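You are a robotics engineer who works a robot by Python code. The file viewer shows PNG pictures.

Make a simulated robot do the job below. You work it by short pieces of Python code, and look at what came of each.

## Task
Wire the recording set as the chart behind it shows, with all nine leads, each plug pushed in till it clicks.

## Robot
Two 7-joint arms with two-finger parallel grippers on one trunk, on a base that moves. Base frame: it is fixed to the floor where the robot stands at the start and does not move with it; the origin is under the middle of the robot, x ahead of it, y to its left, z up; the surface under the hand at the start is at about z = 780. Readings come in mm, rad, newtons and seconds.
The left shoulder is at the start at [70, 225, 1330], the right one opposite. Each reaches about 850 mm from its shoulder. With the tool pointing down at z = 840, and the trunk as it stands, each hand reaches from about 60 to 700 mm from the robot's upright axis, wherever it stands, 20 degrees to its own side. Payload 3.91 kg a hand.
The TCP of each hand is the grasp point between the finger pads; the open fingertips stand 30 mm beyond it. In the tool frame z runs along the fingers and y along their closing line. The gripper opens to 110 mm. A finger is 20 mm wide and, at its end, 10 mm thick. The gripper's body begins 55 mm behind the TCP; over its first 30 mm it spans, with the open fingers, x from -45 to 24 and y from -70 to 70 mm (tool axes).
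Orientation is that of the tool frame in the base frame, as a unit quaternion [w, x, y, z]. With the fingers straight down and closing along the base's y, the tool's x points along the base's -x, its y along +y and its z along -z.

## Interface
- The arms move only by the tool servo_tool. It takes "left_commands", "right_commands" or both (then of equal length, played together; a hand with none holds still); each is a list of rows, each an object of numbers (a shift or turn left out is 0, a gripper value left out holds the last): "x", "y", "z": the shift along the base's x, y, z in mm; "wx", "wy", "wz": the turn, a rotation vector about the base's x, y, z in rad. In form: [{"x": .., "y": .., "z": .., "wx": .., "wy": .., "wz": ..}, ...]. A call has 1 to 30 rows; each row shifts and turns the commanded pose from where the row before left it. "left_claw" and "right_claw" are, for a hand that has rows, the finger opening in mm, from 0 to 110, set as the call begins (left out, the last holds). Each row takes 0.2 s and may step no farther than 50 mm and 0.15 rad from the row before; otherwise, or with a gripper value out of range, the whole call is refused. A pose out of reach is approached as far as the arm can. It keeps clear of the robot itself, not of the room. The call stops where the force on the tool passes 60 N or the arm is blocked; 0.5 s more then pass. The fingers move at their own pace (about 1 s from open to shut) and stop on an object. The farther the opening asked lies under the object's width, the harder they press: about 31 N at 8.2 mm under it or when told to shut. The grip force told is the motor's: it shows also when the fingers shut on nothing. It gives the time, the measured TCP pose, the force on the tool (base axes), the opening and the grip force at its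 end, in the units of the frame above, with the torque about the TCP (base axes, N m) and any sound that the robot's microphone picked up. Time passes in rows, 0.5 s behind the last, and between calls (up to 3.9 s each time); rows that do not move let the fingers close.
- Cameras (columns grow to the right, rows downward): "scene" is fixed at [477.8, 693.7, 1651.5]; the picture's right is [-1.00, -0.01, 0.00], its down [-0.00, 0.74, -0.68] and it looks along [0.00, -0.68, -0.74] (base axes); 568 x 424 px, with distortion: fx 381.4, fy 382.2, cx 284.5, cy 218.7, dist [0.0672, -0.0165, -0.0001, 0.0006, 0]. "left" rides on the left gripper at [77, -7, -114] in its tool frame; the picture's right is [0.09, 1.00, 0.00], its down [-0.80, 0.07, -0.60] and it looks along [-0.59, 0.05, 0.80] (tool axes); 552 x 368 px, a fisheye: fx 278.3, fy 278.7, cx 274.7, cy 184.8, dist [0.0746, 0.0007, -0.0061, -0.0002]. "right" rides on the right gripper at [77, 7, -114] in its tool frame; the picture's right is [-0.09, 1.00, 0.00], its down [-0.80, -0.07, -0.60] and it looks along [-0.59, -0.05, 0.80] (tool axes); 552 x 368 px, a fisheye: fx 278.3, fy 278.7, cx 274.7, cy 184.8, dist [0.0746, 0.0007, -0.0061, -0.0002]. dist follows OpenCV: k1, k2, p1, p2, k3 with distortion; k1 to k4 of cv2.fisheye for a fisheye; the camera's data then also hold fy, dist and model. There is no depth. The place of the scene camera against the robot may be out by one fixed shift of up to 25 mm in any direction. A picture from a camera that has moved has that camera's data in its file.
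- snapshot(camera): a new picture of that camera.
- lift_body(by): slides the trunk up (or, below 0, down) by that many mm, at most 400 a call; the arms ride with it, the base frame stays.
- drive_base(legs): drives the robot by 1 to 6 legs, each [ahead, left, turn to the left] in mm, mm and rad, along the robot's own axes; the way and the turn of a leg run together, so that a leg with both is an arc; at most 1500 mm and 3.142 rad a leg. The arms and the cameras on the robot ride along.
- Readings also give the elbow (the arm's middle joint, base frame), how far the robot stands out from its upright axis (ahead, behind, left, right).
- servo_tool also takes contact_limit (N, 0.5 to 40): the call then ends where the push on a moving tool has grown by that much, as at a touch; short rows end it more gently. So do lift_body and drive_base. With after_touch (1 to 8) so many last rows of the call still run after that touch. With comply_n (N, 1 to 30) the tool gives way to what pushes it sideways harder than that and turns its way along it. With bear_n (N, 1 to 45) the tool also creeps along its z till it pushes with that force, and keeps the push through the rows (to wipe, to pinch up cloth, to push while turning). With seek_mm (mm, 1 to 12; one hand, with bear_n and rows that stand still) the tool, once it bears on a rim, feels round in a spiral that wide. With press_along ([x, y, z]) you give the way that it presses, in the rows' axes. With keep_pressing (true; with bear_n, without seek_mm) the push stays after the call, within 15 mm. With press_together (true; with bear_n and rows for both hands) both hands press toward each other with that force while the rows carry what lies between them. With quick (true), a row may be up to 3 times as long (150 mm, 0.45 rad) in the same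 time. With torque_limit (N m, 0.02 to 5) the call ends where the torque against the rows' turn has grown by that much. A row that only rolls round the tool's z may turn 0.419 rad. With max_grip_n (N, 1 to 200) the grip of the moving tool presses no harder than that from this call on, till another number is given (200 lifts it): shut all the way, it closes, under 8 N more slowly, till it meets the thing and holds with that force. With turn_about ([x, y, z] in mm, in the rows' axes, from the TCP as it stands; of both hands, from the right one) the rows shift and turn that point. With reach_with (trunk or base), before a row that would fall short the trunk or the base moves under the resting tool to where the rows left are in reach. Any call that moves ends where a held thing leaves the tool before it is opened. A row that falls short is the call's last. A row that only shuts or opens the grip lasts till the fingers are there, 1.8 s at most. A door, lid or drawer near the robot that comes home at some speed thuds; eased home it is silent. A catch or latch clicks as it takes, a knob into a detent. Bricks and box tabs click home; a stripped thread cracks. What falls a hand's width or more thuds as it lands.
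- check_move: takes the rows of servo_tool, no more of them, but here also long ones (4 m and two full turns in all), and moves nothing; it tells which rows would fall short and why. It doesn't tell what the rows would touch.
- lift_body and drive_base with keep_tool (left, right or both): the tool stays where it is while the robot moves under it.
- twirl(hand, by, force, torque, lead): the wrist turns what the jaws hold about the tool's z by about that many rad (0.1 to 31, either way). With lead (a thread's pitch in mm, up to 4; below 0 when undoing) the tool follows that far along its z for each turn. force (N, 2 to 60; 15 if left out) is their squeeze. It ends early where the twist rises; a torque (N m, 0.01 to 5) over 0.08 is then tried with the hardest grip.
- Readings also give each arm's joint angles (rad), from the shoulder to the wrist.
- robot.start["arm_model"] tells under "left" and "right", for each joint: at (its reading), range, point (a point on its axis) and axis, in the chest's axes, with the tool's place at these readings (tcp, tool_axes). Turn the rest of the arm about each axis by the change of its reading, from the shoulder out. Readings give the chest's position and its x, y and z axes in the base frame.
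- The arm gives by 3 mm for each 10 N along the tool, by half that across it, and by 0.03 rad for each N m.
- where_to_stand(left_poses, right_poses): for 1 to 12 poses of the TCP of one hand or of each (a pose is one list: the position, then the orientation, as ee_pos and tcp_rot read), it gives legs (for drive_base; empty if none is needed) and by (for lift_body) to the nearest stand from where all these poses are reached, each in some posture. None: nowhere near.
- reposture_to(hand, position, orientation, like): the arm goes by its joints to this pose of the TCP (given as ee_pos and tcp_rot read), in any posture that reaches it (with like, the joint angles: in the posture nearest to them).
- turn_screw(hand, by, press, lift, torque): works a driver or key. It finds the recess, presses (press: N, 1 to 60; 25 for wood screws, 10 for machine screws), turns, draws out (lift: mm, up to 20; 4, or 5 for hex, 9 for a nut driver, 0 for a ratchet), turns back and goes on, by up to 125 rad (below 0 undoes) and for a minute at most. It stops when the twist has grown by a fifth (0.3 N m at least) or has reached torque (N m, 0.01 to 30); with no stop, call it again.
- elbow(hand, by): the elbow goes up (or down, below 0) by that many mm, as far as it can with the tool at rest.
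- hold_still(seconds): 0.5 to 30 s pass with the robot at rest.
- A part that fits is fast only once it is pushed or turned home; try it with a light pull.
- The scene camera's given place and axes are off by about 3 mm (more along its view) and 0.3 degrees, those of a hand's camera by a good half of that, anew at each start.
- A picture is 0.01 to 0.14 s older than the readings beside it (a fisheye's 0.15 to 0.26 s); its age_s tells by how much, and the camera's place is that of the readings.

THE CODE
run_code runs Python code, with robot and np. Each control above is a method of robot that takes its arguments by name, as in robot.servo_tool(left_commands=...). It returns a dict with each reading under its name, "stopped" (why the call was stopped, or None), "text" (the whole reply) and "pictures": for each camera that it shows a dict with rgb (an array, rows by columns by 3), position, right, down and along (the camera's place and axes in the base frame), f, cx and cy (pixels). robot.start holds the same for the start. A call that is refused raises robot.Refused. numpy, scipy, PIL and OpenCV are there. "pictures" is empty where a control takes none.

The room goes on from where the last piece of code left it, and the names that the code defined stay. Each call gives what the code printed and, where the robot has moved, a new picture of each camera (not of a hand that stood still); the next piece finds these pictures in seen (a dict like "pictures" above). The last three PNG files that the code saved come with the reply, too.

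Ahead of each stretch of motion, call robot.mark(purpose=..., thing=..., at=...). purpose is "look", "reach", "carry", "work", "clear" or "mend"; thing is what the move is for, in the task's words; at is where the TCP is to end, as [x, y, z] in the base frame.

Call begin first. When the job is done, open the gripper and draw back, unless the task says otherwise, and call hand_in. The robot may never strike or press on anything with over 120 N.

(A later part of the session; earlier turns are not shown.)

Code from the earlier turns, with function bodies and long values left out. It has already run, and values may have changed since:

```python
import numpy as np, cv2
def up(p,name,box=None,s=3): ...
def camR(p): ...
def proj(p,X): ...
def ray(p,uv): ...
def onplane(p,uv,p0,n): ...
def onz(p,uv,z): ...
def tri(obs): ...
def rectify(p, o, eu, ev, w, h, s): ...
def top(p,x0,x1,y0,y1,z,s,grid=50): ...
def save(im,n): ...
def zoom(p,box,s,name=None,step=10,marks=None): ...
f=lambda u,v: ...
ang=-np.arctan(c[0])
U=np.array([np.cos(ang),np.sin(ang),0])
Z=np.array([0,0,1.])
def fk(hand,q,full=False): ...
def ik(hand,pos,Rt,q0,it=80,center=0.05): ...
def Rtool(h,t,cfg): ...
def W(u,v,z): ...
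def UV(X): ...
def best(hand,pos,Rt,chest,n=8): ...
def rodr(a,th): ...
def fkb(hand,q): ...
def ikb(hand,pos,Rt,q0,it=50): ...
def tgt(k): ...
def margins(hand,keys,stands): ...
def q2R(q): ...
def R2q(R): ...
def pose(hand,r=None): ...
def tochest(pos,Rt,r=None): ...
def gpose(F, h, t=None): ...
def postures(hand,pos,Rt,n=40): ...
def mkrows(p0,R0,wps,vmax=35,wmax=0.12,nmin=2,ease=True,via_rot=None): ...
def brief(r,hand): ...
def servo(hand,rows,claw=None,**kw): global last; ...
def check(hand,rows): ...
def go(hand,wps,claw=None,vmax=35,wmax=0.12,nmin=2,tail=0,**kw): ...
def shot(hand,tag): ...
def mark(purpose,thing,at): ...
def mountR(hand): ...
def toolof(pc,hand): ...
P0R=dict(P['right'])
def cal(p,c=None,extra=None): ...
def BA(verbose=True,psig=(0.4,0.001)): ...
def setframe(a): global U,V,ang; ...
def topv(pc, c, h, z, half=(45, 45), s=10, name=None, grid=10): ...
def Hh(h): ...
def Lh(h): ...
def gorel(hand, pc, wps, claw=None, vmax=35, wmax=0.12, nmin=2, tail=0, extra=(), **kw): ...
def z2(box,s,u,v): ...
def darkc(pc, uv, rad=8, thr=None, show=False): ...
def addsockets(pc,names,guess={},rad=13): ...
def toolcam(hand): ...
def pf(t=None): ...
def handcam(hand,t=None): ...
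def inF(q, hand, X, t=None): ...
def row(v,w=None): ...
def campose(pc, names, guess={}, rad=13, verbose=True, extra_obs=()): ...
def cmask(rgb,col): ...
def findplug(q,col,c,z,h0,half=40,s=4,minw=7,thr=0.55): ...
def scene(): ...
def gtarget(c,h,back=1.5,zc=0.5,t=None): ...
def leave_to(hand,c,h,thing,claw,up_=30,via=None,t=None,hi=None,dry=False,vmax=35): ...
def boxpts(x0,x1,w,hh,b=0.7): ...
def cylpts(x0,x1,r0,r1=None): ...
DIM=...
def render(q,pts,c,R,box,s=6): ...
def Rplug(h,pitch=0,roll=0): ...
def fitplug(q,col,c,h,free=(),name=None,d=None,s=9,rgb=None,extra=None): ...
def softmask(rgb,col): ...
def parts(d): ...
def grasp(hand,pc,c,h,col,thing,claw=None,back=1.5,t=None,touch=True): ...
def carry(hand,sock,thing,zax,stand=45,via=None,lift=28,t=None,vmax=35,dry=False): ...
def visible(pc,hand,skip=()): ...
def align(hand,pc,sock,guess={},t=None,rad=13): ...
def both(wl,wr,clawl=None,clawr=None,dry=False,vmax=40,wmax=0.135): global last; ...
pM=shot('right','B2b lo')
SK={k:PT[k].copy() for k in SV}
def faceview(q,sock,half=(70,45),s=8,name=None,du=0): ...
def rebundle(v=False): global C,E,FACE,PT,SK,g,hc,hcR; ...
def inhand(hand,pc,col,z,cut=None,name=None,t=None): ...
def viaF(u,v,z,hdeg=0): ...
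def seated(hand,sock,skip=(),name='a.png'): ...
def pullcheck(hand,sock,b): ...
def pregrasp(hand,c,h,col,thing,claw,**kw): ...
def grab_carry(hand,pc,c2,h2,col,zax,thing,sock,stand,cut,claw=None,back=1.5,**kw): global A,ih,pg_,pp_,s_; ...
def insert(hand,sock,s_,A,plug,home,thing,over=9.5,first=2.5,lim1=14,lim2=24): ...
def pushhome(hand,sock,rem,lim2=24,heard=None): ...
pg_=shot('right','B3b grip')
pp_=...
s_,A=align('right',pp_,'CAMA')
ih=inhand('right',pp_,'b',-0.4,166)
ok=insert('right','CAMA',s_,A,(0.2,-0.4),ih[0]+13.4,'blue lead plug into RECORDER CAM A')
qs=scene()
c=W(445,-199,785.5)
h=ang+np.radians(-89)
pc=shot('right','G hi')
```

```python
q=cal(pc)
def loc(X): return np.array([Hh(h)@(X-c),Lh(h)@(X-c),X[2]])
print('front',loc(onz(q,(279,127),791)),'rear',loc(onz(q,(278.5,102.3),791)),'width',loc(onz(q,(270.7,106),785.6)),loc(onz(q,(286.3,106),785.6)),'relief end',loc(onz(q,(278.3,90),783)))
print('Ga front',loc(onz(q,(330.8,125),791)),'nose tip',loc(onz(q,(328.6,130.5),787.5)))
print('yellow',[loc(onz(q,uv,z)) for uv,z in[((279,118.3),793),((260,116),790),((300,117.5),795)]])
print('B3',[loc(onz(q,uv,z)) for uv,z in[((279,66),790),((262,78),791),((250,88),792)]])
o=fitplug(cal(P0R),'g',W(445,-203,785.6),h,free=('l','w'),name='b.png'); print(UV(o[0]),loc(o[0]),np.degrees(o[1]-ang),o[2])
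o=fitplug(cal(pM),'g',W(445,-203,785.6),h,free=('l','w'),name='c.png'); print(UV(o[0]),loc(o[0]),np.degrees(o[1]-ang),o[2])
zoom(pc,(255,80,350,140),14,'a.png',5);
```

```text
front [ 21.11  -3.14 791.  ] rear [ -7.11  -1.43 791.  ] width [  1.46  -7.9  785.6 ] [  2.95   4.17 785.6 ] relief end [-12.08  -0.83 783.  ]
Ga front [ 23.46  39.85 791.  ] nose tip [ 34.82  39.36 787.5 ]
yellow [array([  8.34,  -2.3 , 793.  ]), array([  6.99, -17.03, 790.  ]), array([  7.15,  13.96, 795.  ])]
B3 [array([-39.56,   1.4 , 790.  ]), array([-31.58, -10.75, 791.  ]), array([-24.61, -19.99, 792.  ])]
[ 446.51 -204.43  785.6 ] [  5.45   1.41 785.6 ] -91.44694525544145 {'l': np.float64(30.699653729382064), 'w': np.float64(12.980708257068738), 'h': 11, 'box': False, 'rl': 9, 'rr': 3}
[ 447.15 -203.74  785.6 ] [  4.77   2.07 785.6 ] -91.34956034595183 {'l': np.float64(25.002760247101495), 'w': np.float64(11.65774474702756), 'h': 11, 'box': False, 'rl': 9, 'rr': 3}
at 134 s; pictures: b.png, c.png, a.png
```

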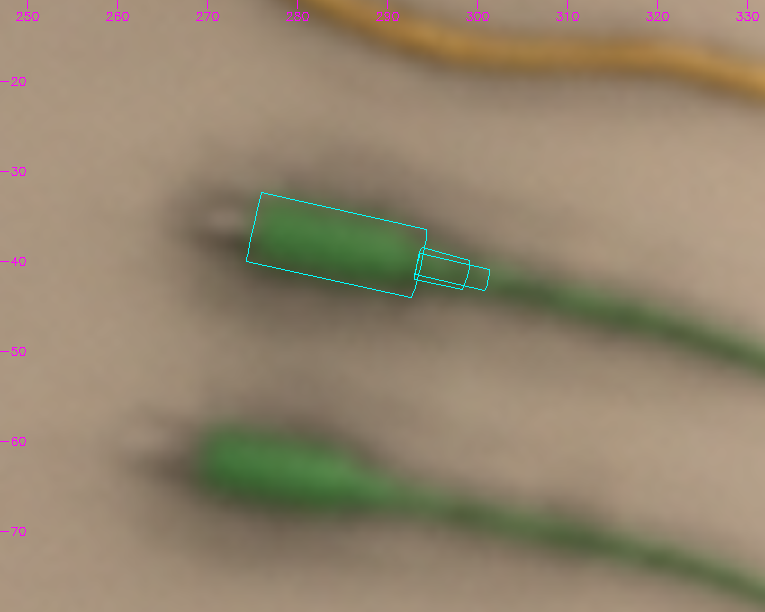

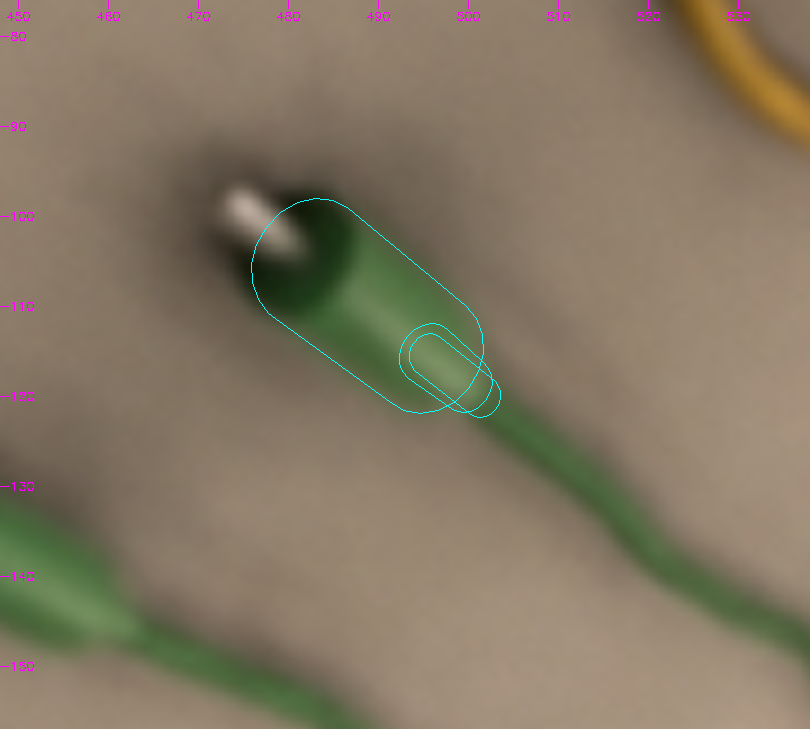

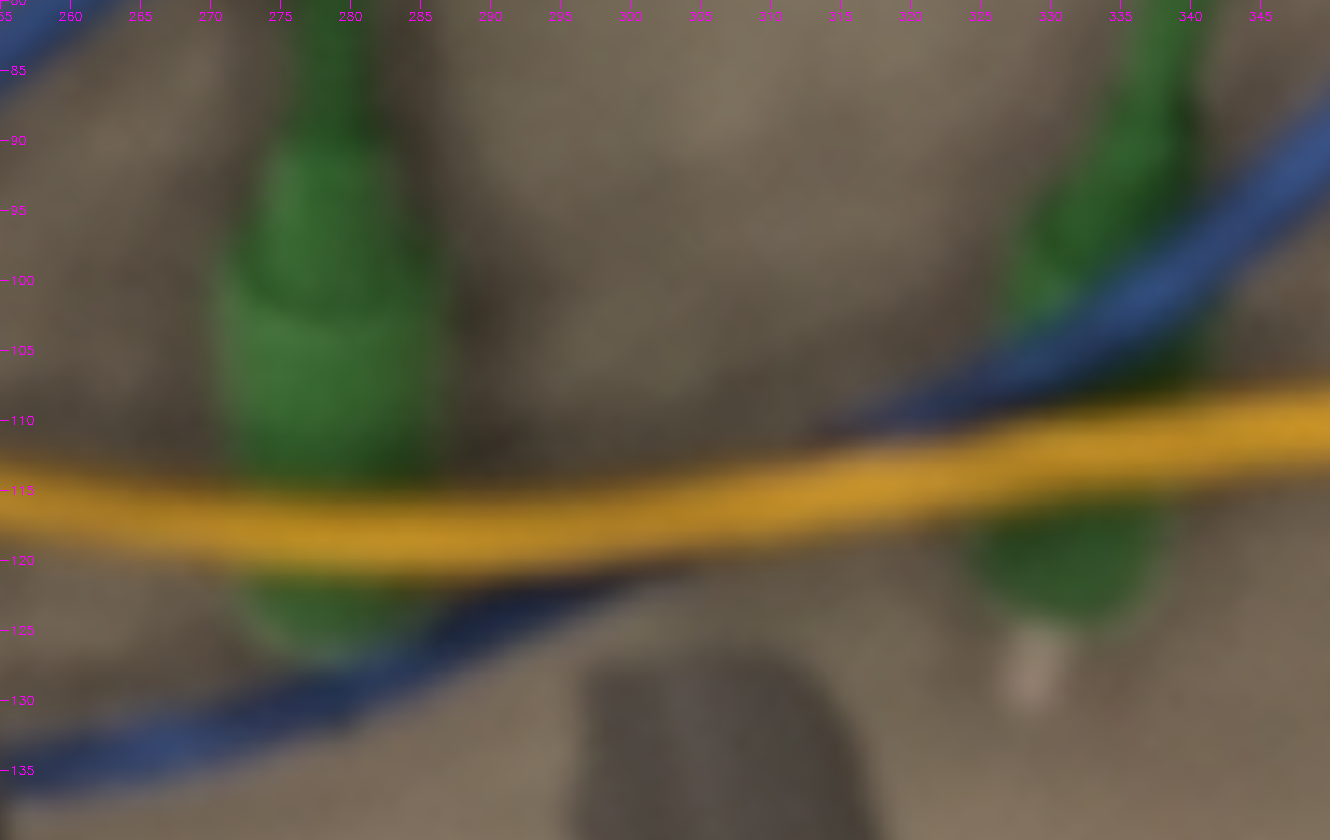

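```python
DIM['g']=dict(l=27,w=12,h=12,box=False,rl=9,rr=3.4)
cb=c+7*Hh(h)-2.2*Lh(h); hb=h-np.radians(3)
pg,Rg=gtarget(cb,hb,2,0); p0,R0=toolof(pc,'right')
wps=[(pg-14*Hh(hb)+[0,0,28],Rg),(pg-13*Hh(hb)+[0,0,4],Rg),(pg+[0,0,2.5],Rg)]
rows=mkrows(p0,R0,wps,6,0.1)+[{'z':-1.0}]*7; print(len(rows),check('right',rows))
mark('reach','green lead, first plug',pg)
r=servo('right',rows,None,contact_limit=3); p,R=pose('right'); print('corner z',(p+R@[10,0,30])[2],'miss',UV(p-pg))
pc=shot('right','Gb down'); zoom(pc,(210,80,340,200),8,'b.png',10);
```

```text
21 every row is in reach
t 139.3 stopped: stopped in row 20 (right hand): the force on the tool changed by as much as was asked; the commanded pose now lies on the row's line, as far along as the tool got | UVZ [ 442.58 -190.69  811.3 ] F [-0.1, -0.6, 1.7] w 22.0 g 0.0 q [-0.11  0.39 -0.27  1.66 -0.16 -1.69  2.34]
    right joints allow a turn about the tool's z of: [1.745, -2.269]
    stopped in row 20 (right hand): the force on the tool changed by as much as was asked; the commanded pose now lies on the row's line, as far along as the tool got
corner z 779.9020331882198 miss [-0.85  0.68 -0.12]
at 139 s; pictures: scene, right, b.png
```

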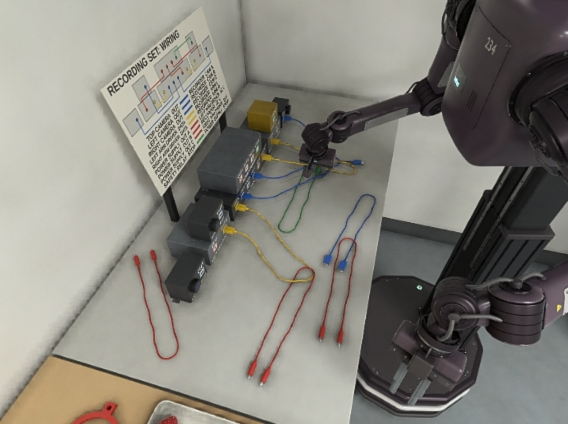

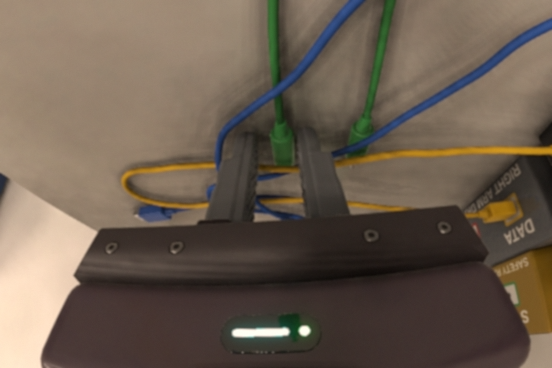

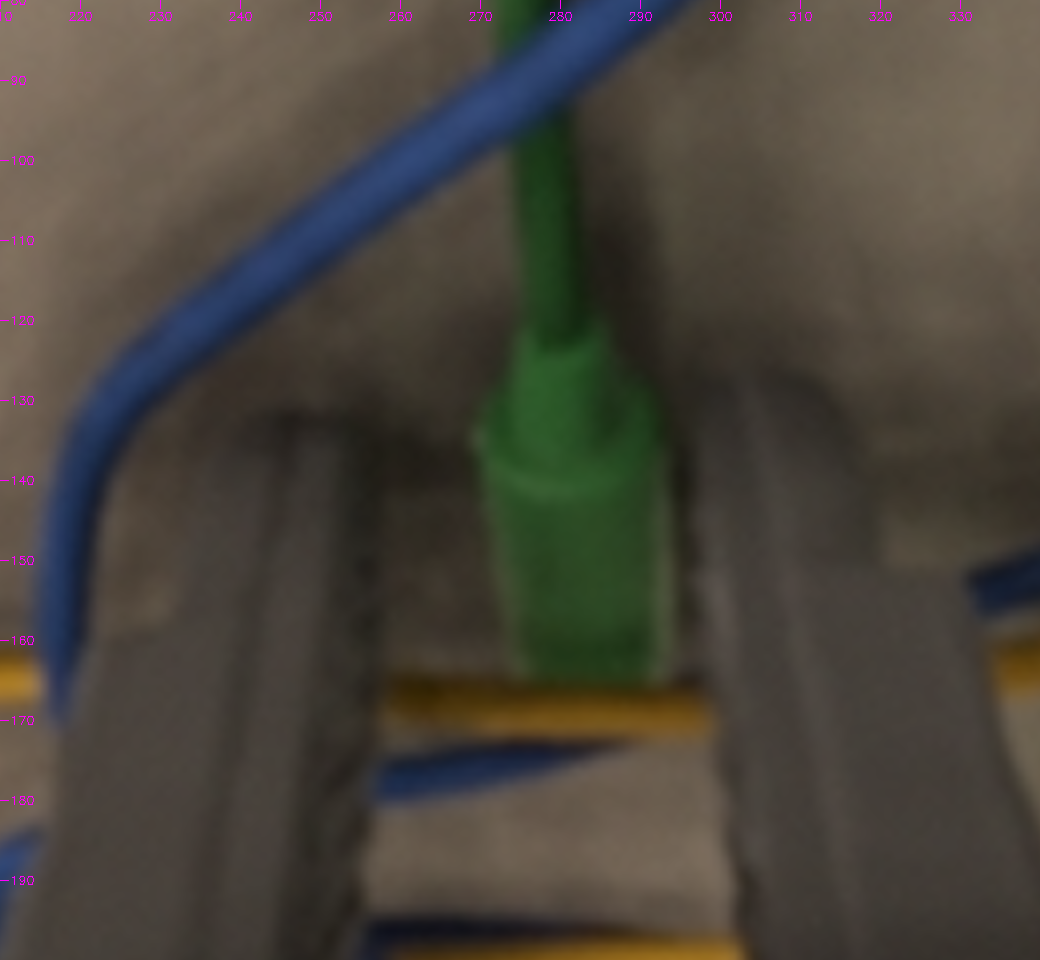

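```python
r=servo('right',[row(2.8*Lh(hb)+0.5*Z),{'x':0},{'x':0}],claw=0); pg_=shot('right','Gb grip'); zoom(pg_,(230,100,320,200),9,'b.png',10);
```

```text
t 140.0 stopped: None | UVZ [ 445.73 -190.41  811.5 ] F [0.8, -1.0, 0.0] w 10.8 g 31.7 q [-0.1   0.39 -0.27  1.65 -0.17 -1.69  2.33]
    right joints allow a turn about the tool's z of: [1.745, -2.269]
at 140 s; pictures: scene, right, b.png
```

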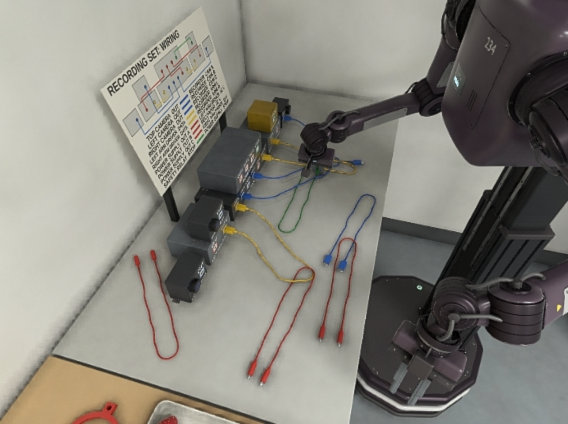

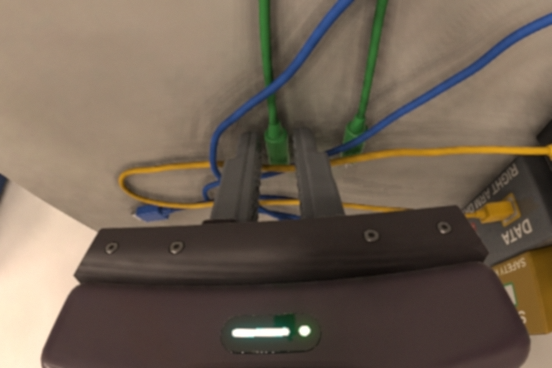

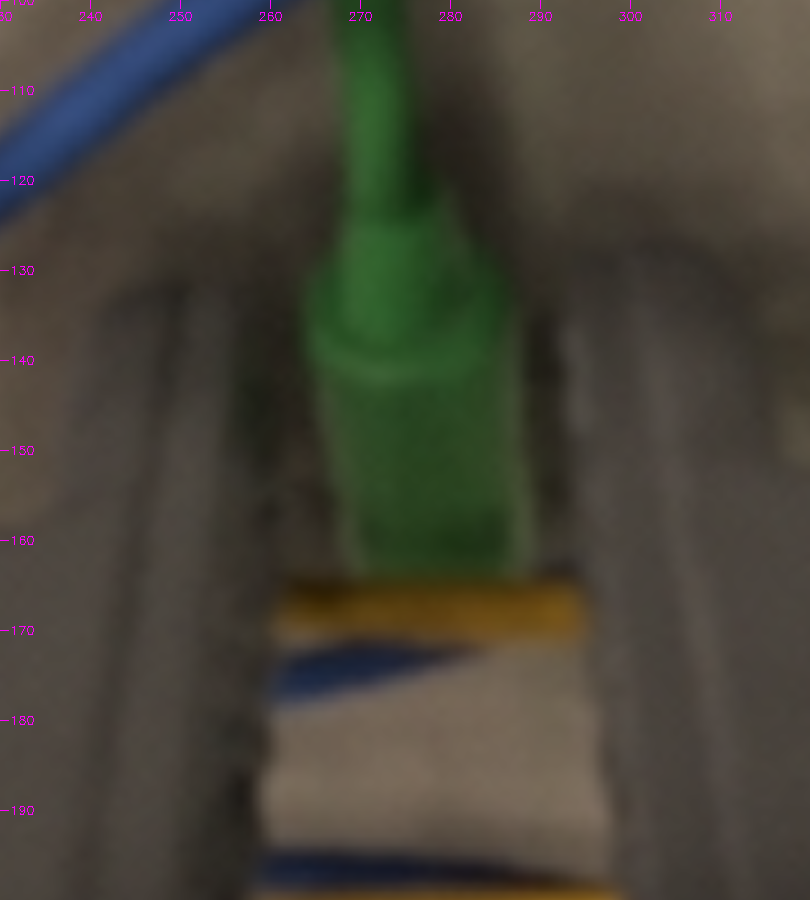

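```python
def carry(hand,sock,thing,zax,stand=45,via=None,lift=28,t=None,vmax=35,dry=False,pre=None):
    p0,R0=pose(hand); pi_,Ri=gpose(SK[sock]-stand*U-zax*Z,ang,t)
    wps=(pre or [(p0+[0,0,lift],R0)])+(via or [])+[(pi_-22*U+[0,0,10],Ri),(pi_,Ri)]
    rows=mkrows(p0,R0,wps,vmax,0.135); txt=check(hand,(rows+[row(40*U)])[:30]); print(len(rows),txt)
    if dry or 'every row' not in txt: return None
    mark('carry',thing,pi_); r=go(hand,wps,vmax=vmax,wmax=0.135,tail=1)
    return shot(hand,sock+' pre')
p0,R0=pose('right')
mark('carry','green lead plug, out from under the other leads',p0-24*Hh(hb)+[0,0,10])
r=servo('right',[row(-6*Hh(hb)+1.5*Z),row(-9*Hh(hb)+0.5*Z),row(-7*Hh(hb)+3*Z),row(-2*Hh(hb)+8*Z)])
pg_=shot('right','Gb out'); zoom(pg_,(230,100,320,200),9,'b.png',10);
```

```text
t 141.3 stopped: None | UVZ [ 445.75 -168.26  826.3 ] F [-0.4, -0.1, -0.2] w 11.0 g 30.8 q [-0.07  0.37 -0.32  1.67 -0.15 -1.75  2.35]
    right joints allow a turn about the tool's z of: [1.745, -2.094]
at 141 s; pictures: scene, right, b.png
```

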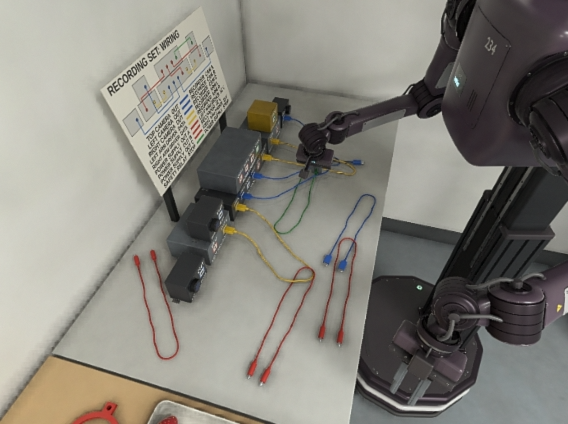

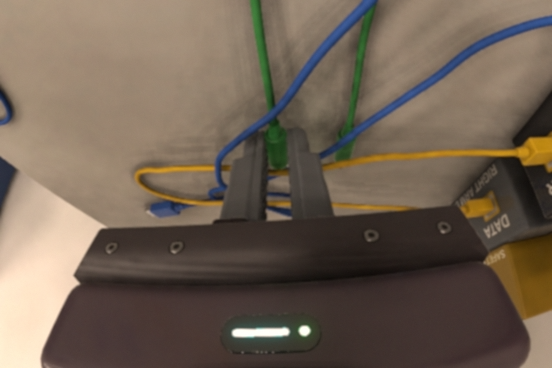

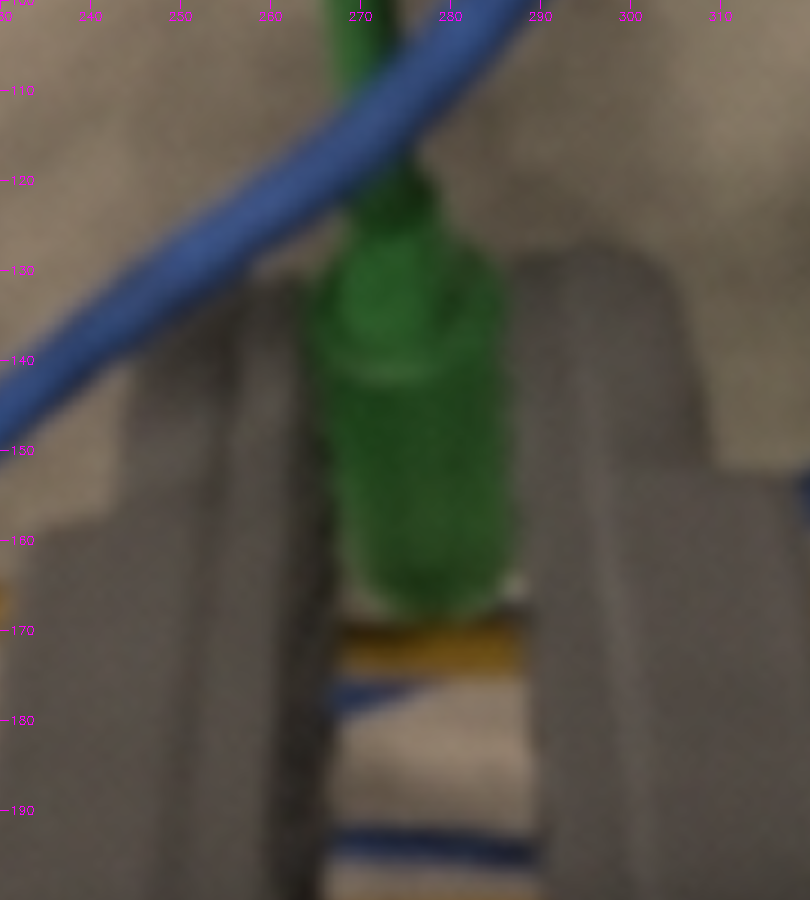

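```python
pp_=carry('right','RSTOP','green lead plug to SAFETY RELAY STOP',1.1,stand=45,lift=45,via=[viaF(505,-260,890,-45)])
if pp_ is not None:
    save(np.hstack([zoom(pg_,(240,110,310,215),9),zoom(pp_,(240,110,310,215),9,marks=[proj(cal(pp_),SK['RSTOP'])])]),'b.png'); s_,A=align('right',pp_,'RSTOP',rad=7); ih=inhand('right',pp_,'g',1.1,169,name='a.png')
```

```text
15 every row is in reach
t 145.6 stopped: None | UVZ [ 582.86 -314.42  908.5 ] F [-0.7, 0.2, -0.6] w 11.0 g 30.8 q [-0.02  0.38  0.51  1.61 -1.07 -1.1   0.94]
    right joints allow a turn about the tool's z of: [3.665, -4.887]
   miss [ 2.17  0.6  -0.5 ] [-1.65  4.92 -7.99]
n 3 adj [-0.34  0.26  0.32  0.4  -0.62  0.88] res 0.13505812811069973
socket in F [42.89 -1.42  1.48] direct [42.89 -1.41  1.45] False U in F [100.     0.62   0.68] Z in F [ -0.68  -0.07 100.  ]
in hand RSTOP pre [2.22 0.27 1.1 ] -1.0 0.126
at 146 s; pictures: scene, right, b.png, a.png
```

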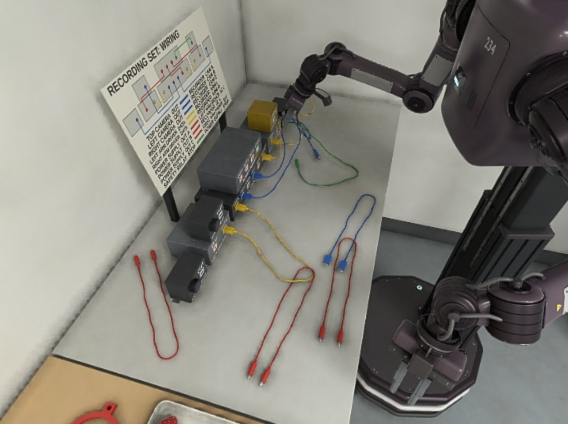

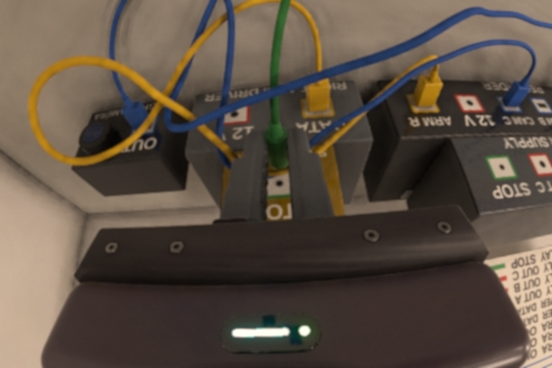

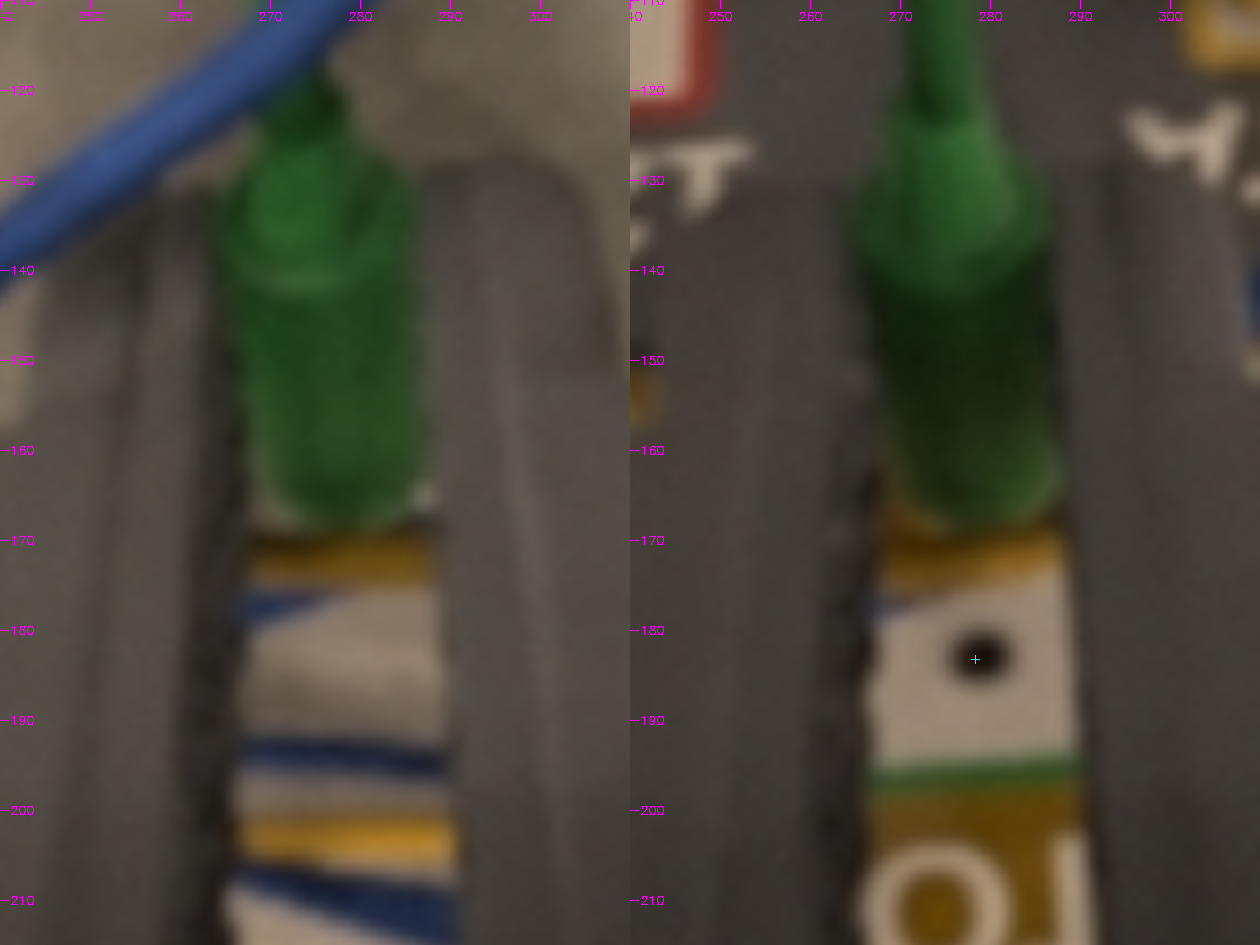

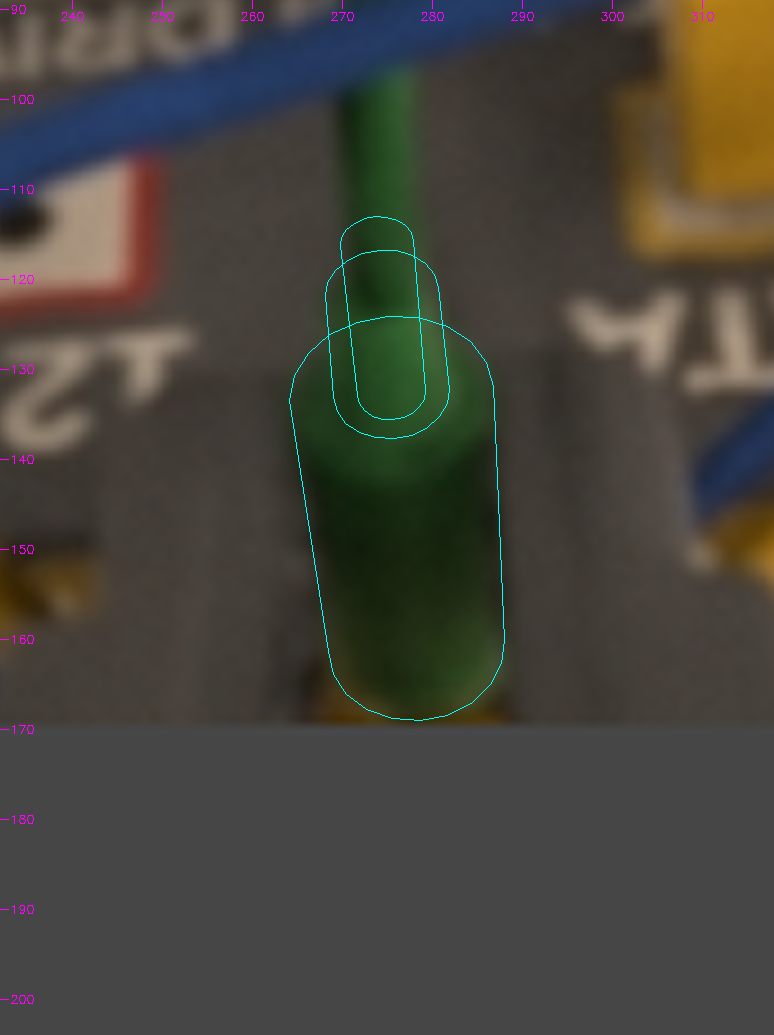

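```python
qs=scene(); zoom(qs,(230,70,380,220),8,'a.png',10); up(np.ascontiguousarray(pp_['rgb'][::-1,::-1]),'b.png',(0,130,552,368),2.7)
topv(qs,W(450,-250,0),ang,784,half=(300,200),s=2.4,grid=50,name='c.png');
```

```text
at 146 s; pictures: a.png, b.png, c.png
```

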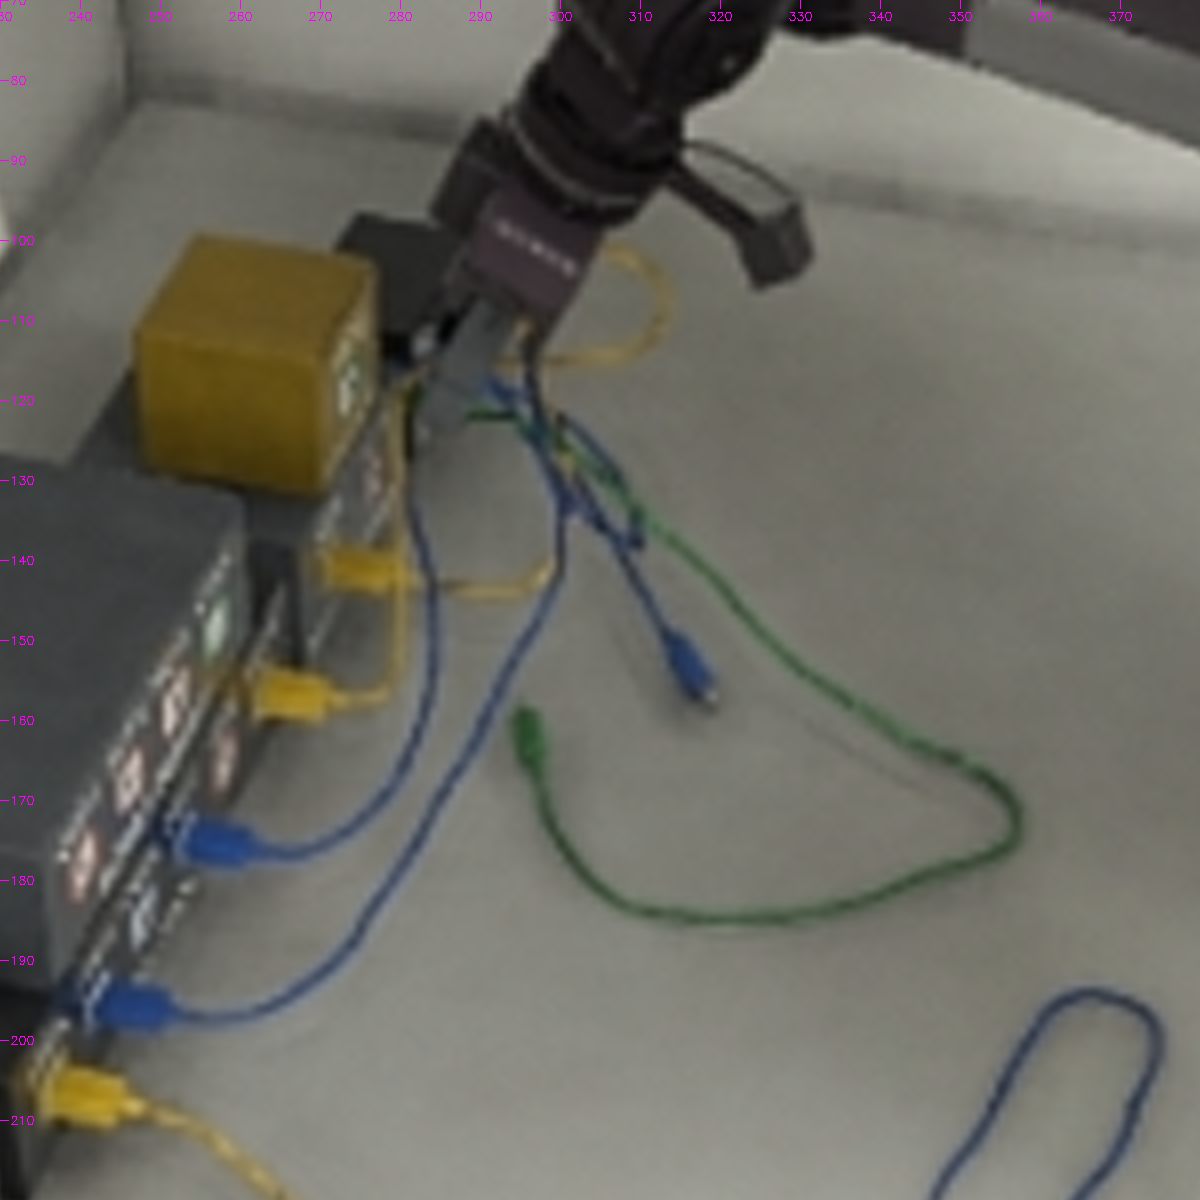

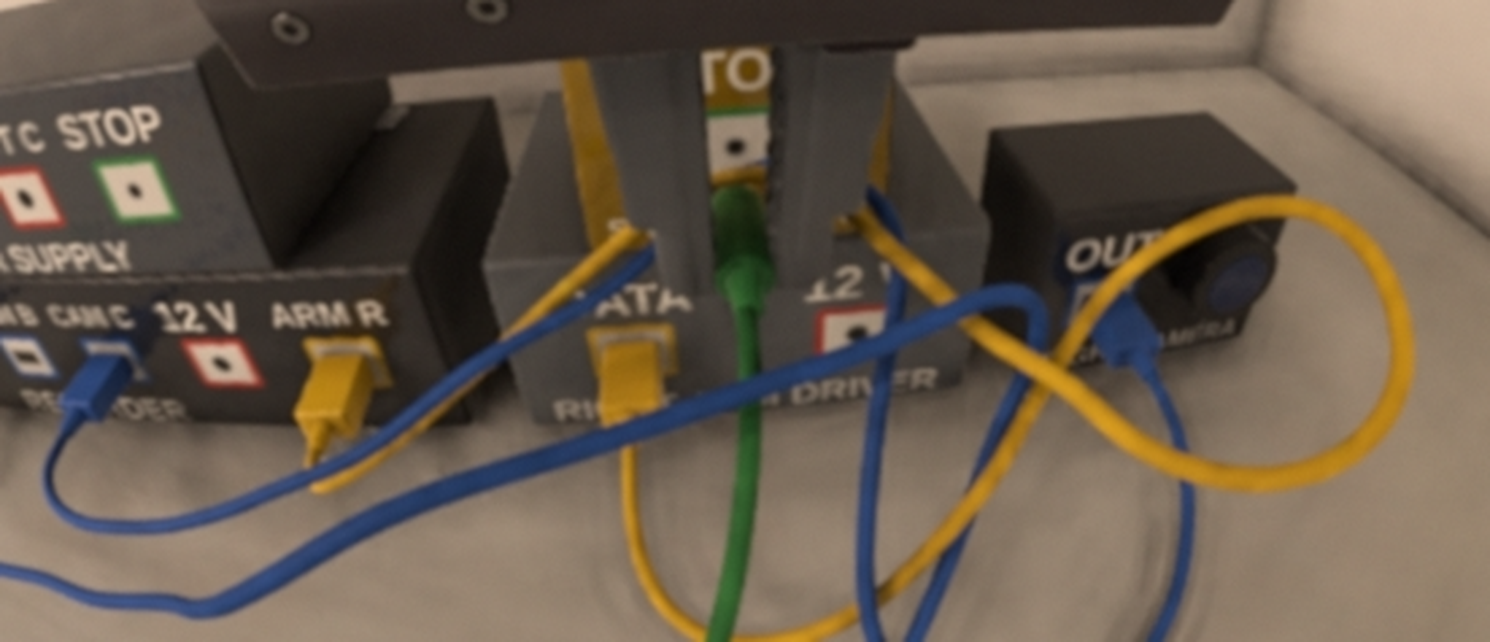

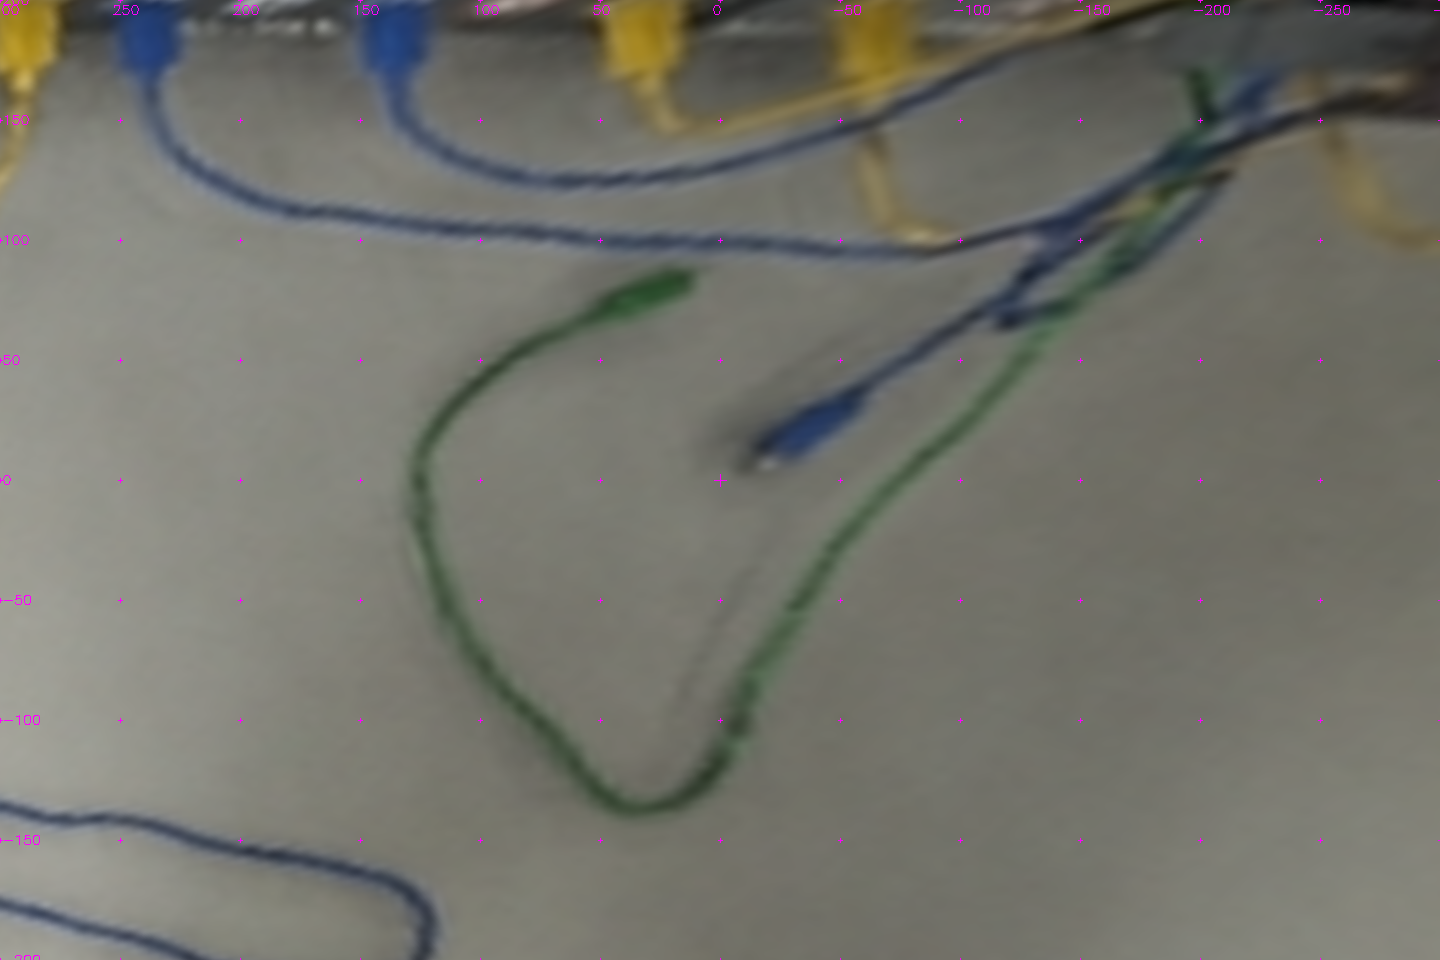

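```python
pw,Rw=gpose(W(545,-320,872),ang,np.radians(-32))
p0,R0=pose('right'); rows=mkrows(p0,R0,[(pw,Rw)],30,0.135); txt=check('right',rows); print(txt)
if 'every row' in txt:
    mark('mend','shed two leads from the green plug pin',pw); go('right',[(pw,Rw)],vmax=30,wmax=0.135,tail=2)
    pq=shot('right','shed'); zoom(pq,(210,100,340,215),8,'b.png',10); zoom(scene(),(230,70,380,220),7,'a.png',10)
```

```text
every row is in reach
t 151.8 stopped: None | UVZ [ 560.1  -318.12  897.4 ] F [-0.9, 0.6, -0.6] w 10.7 g 31.1 q [ 1.31  0.48 -2.52  0.4  -1.43  0.99  1.69]
    right joints allow a turn about the tool's z of: [1.222, -4.887]
   miss [-0.8   1.88 -0.04] [ -5.06 -61.96  -0.6 ]
at 152 s; pictures: scene, right, b.png, a.png
```

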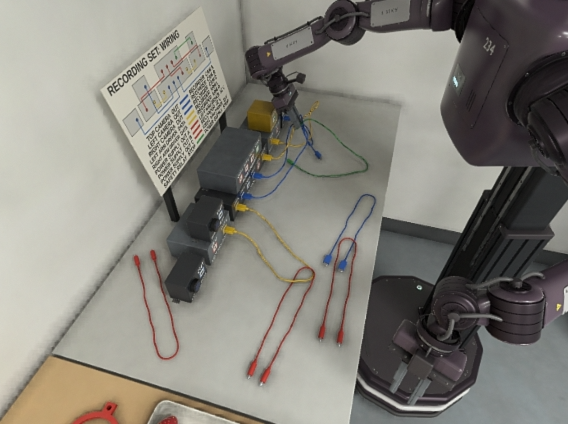

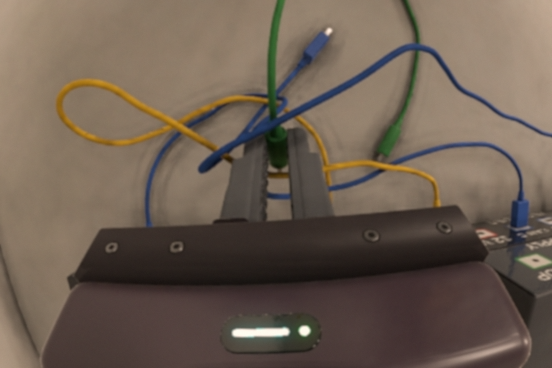

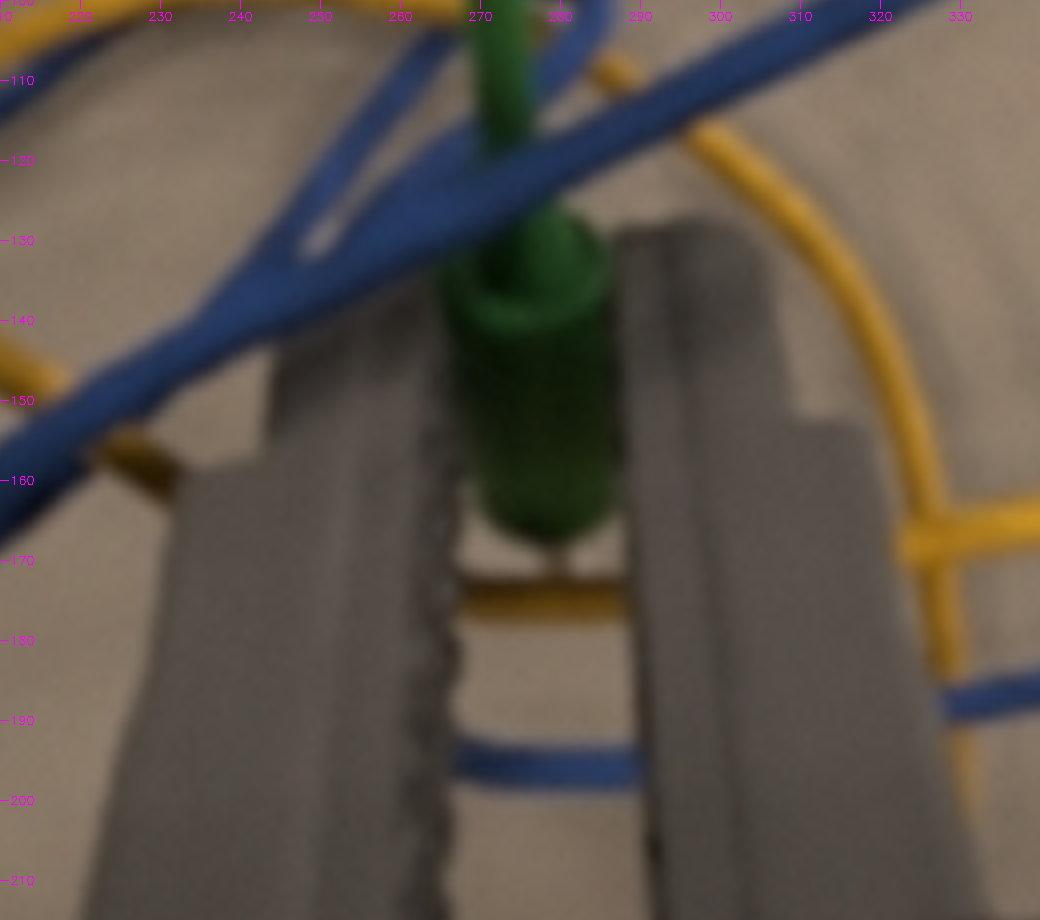

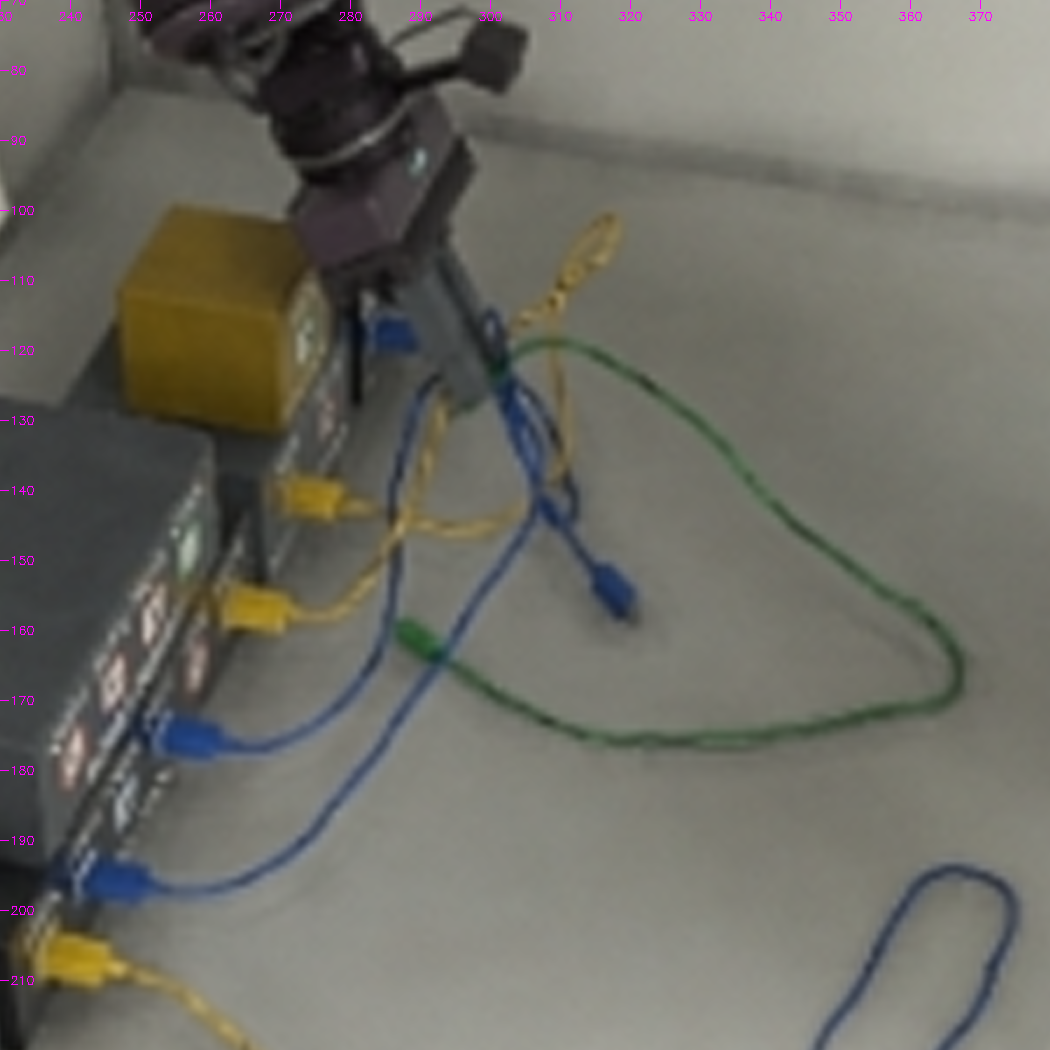

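```python
p0,R0=pose('right'); mark('mend','shed the yellow lead from the green plug pin',p0-40*U)
r=servo('right',[row(-12*U+3*Z),row(-18*U+4*Z),row(-10*U+2*Z),{'x':0},{'x':0}])
p,R=pose('right'); print('tilt',np.degrees(np.arctan2(R[:,2]@U,-R[2,2])))
pq=shot('right','shed2'); zoom(pq,(210,100,340,215),8,'b.png',10); zoom(scene(),(230,70,380,220),7,'a.png',10);
```

```text
t 153.0 stopped: None | UVZ [ 520.58 -318.48  906.1 ] F [0.2, 0.9, -0.5] w 10.7 g 31.1 q [ 1.44  0.81 -2.19  0.92 -1.41  0.55  1.89]
    right joints allow a turn about the tool's z of: [1.047, -5.061]
tilt -28.49961492518658
at 153 s; pictures: scene, right, b.png, a.png
```

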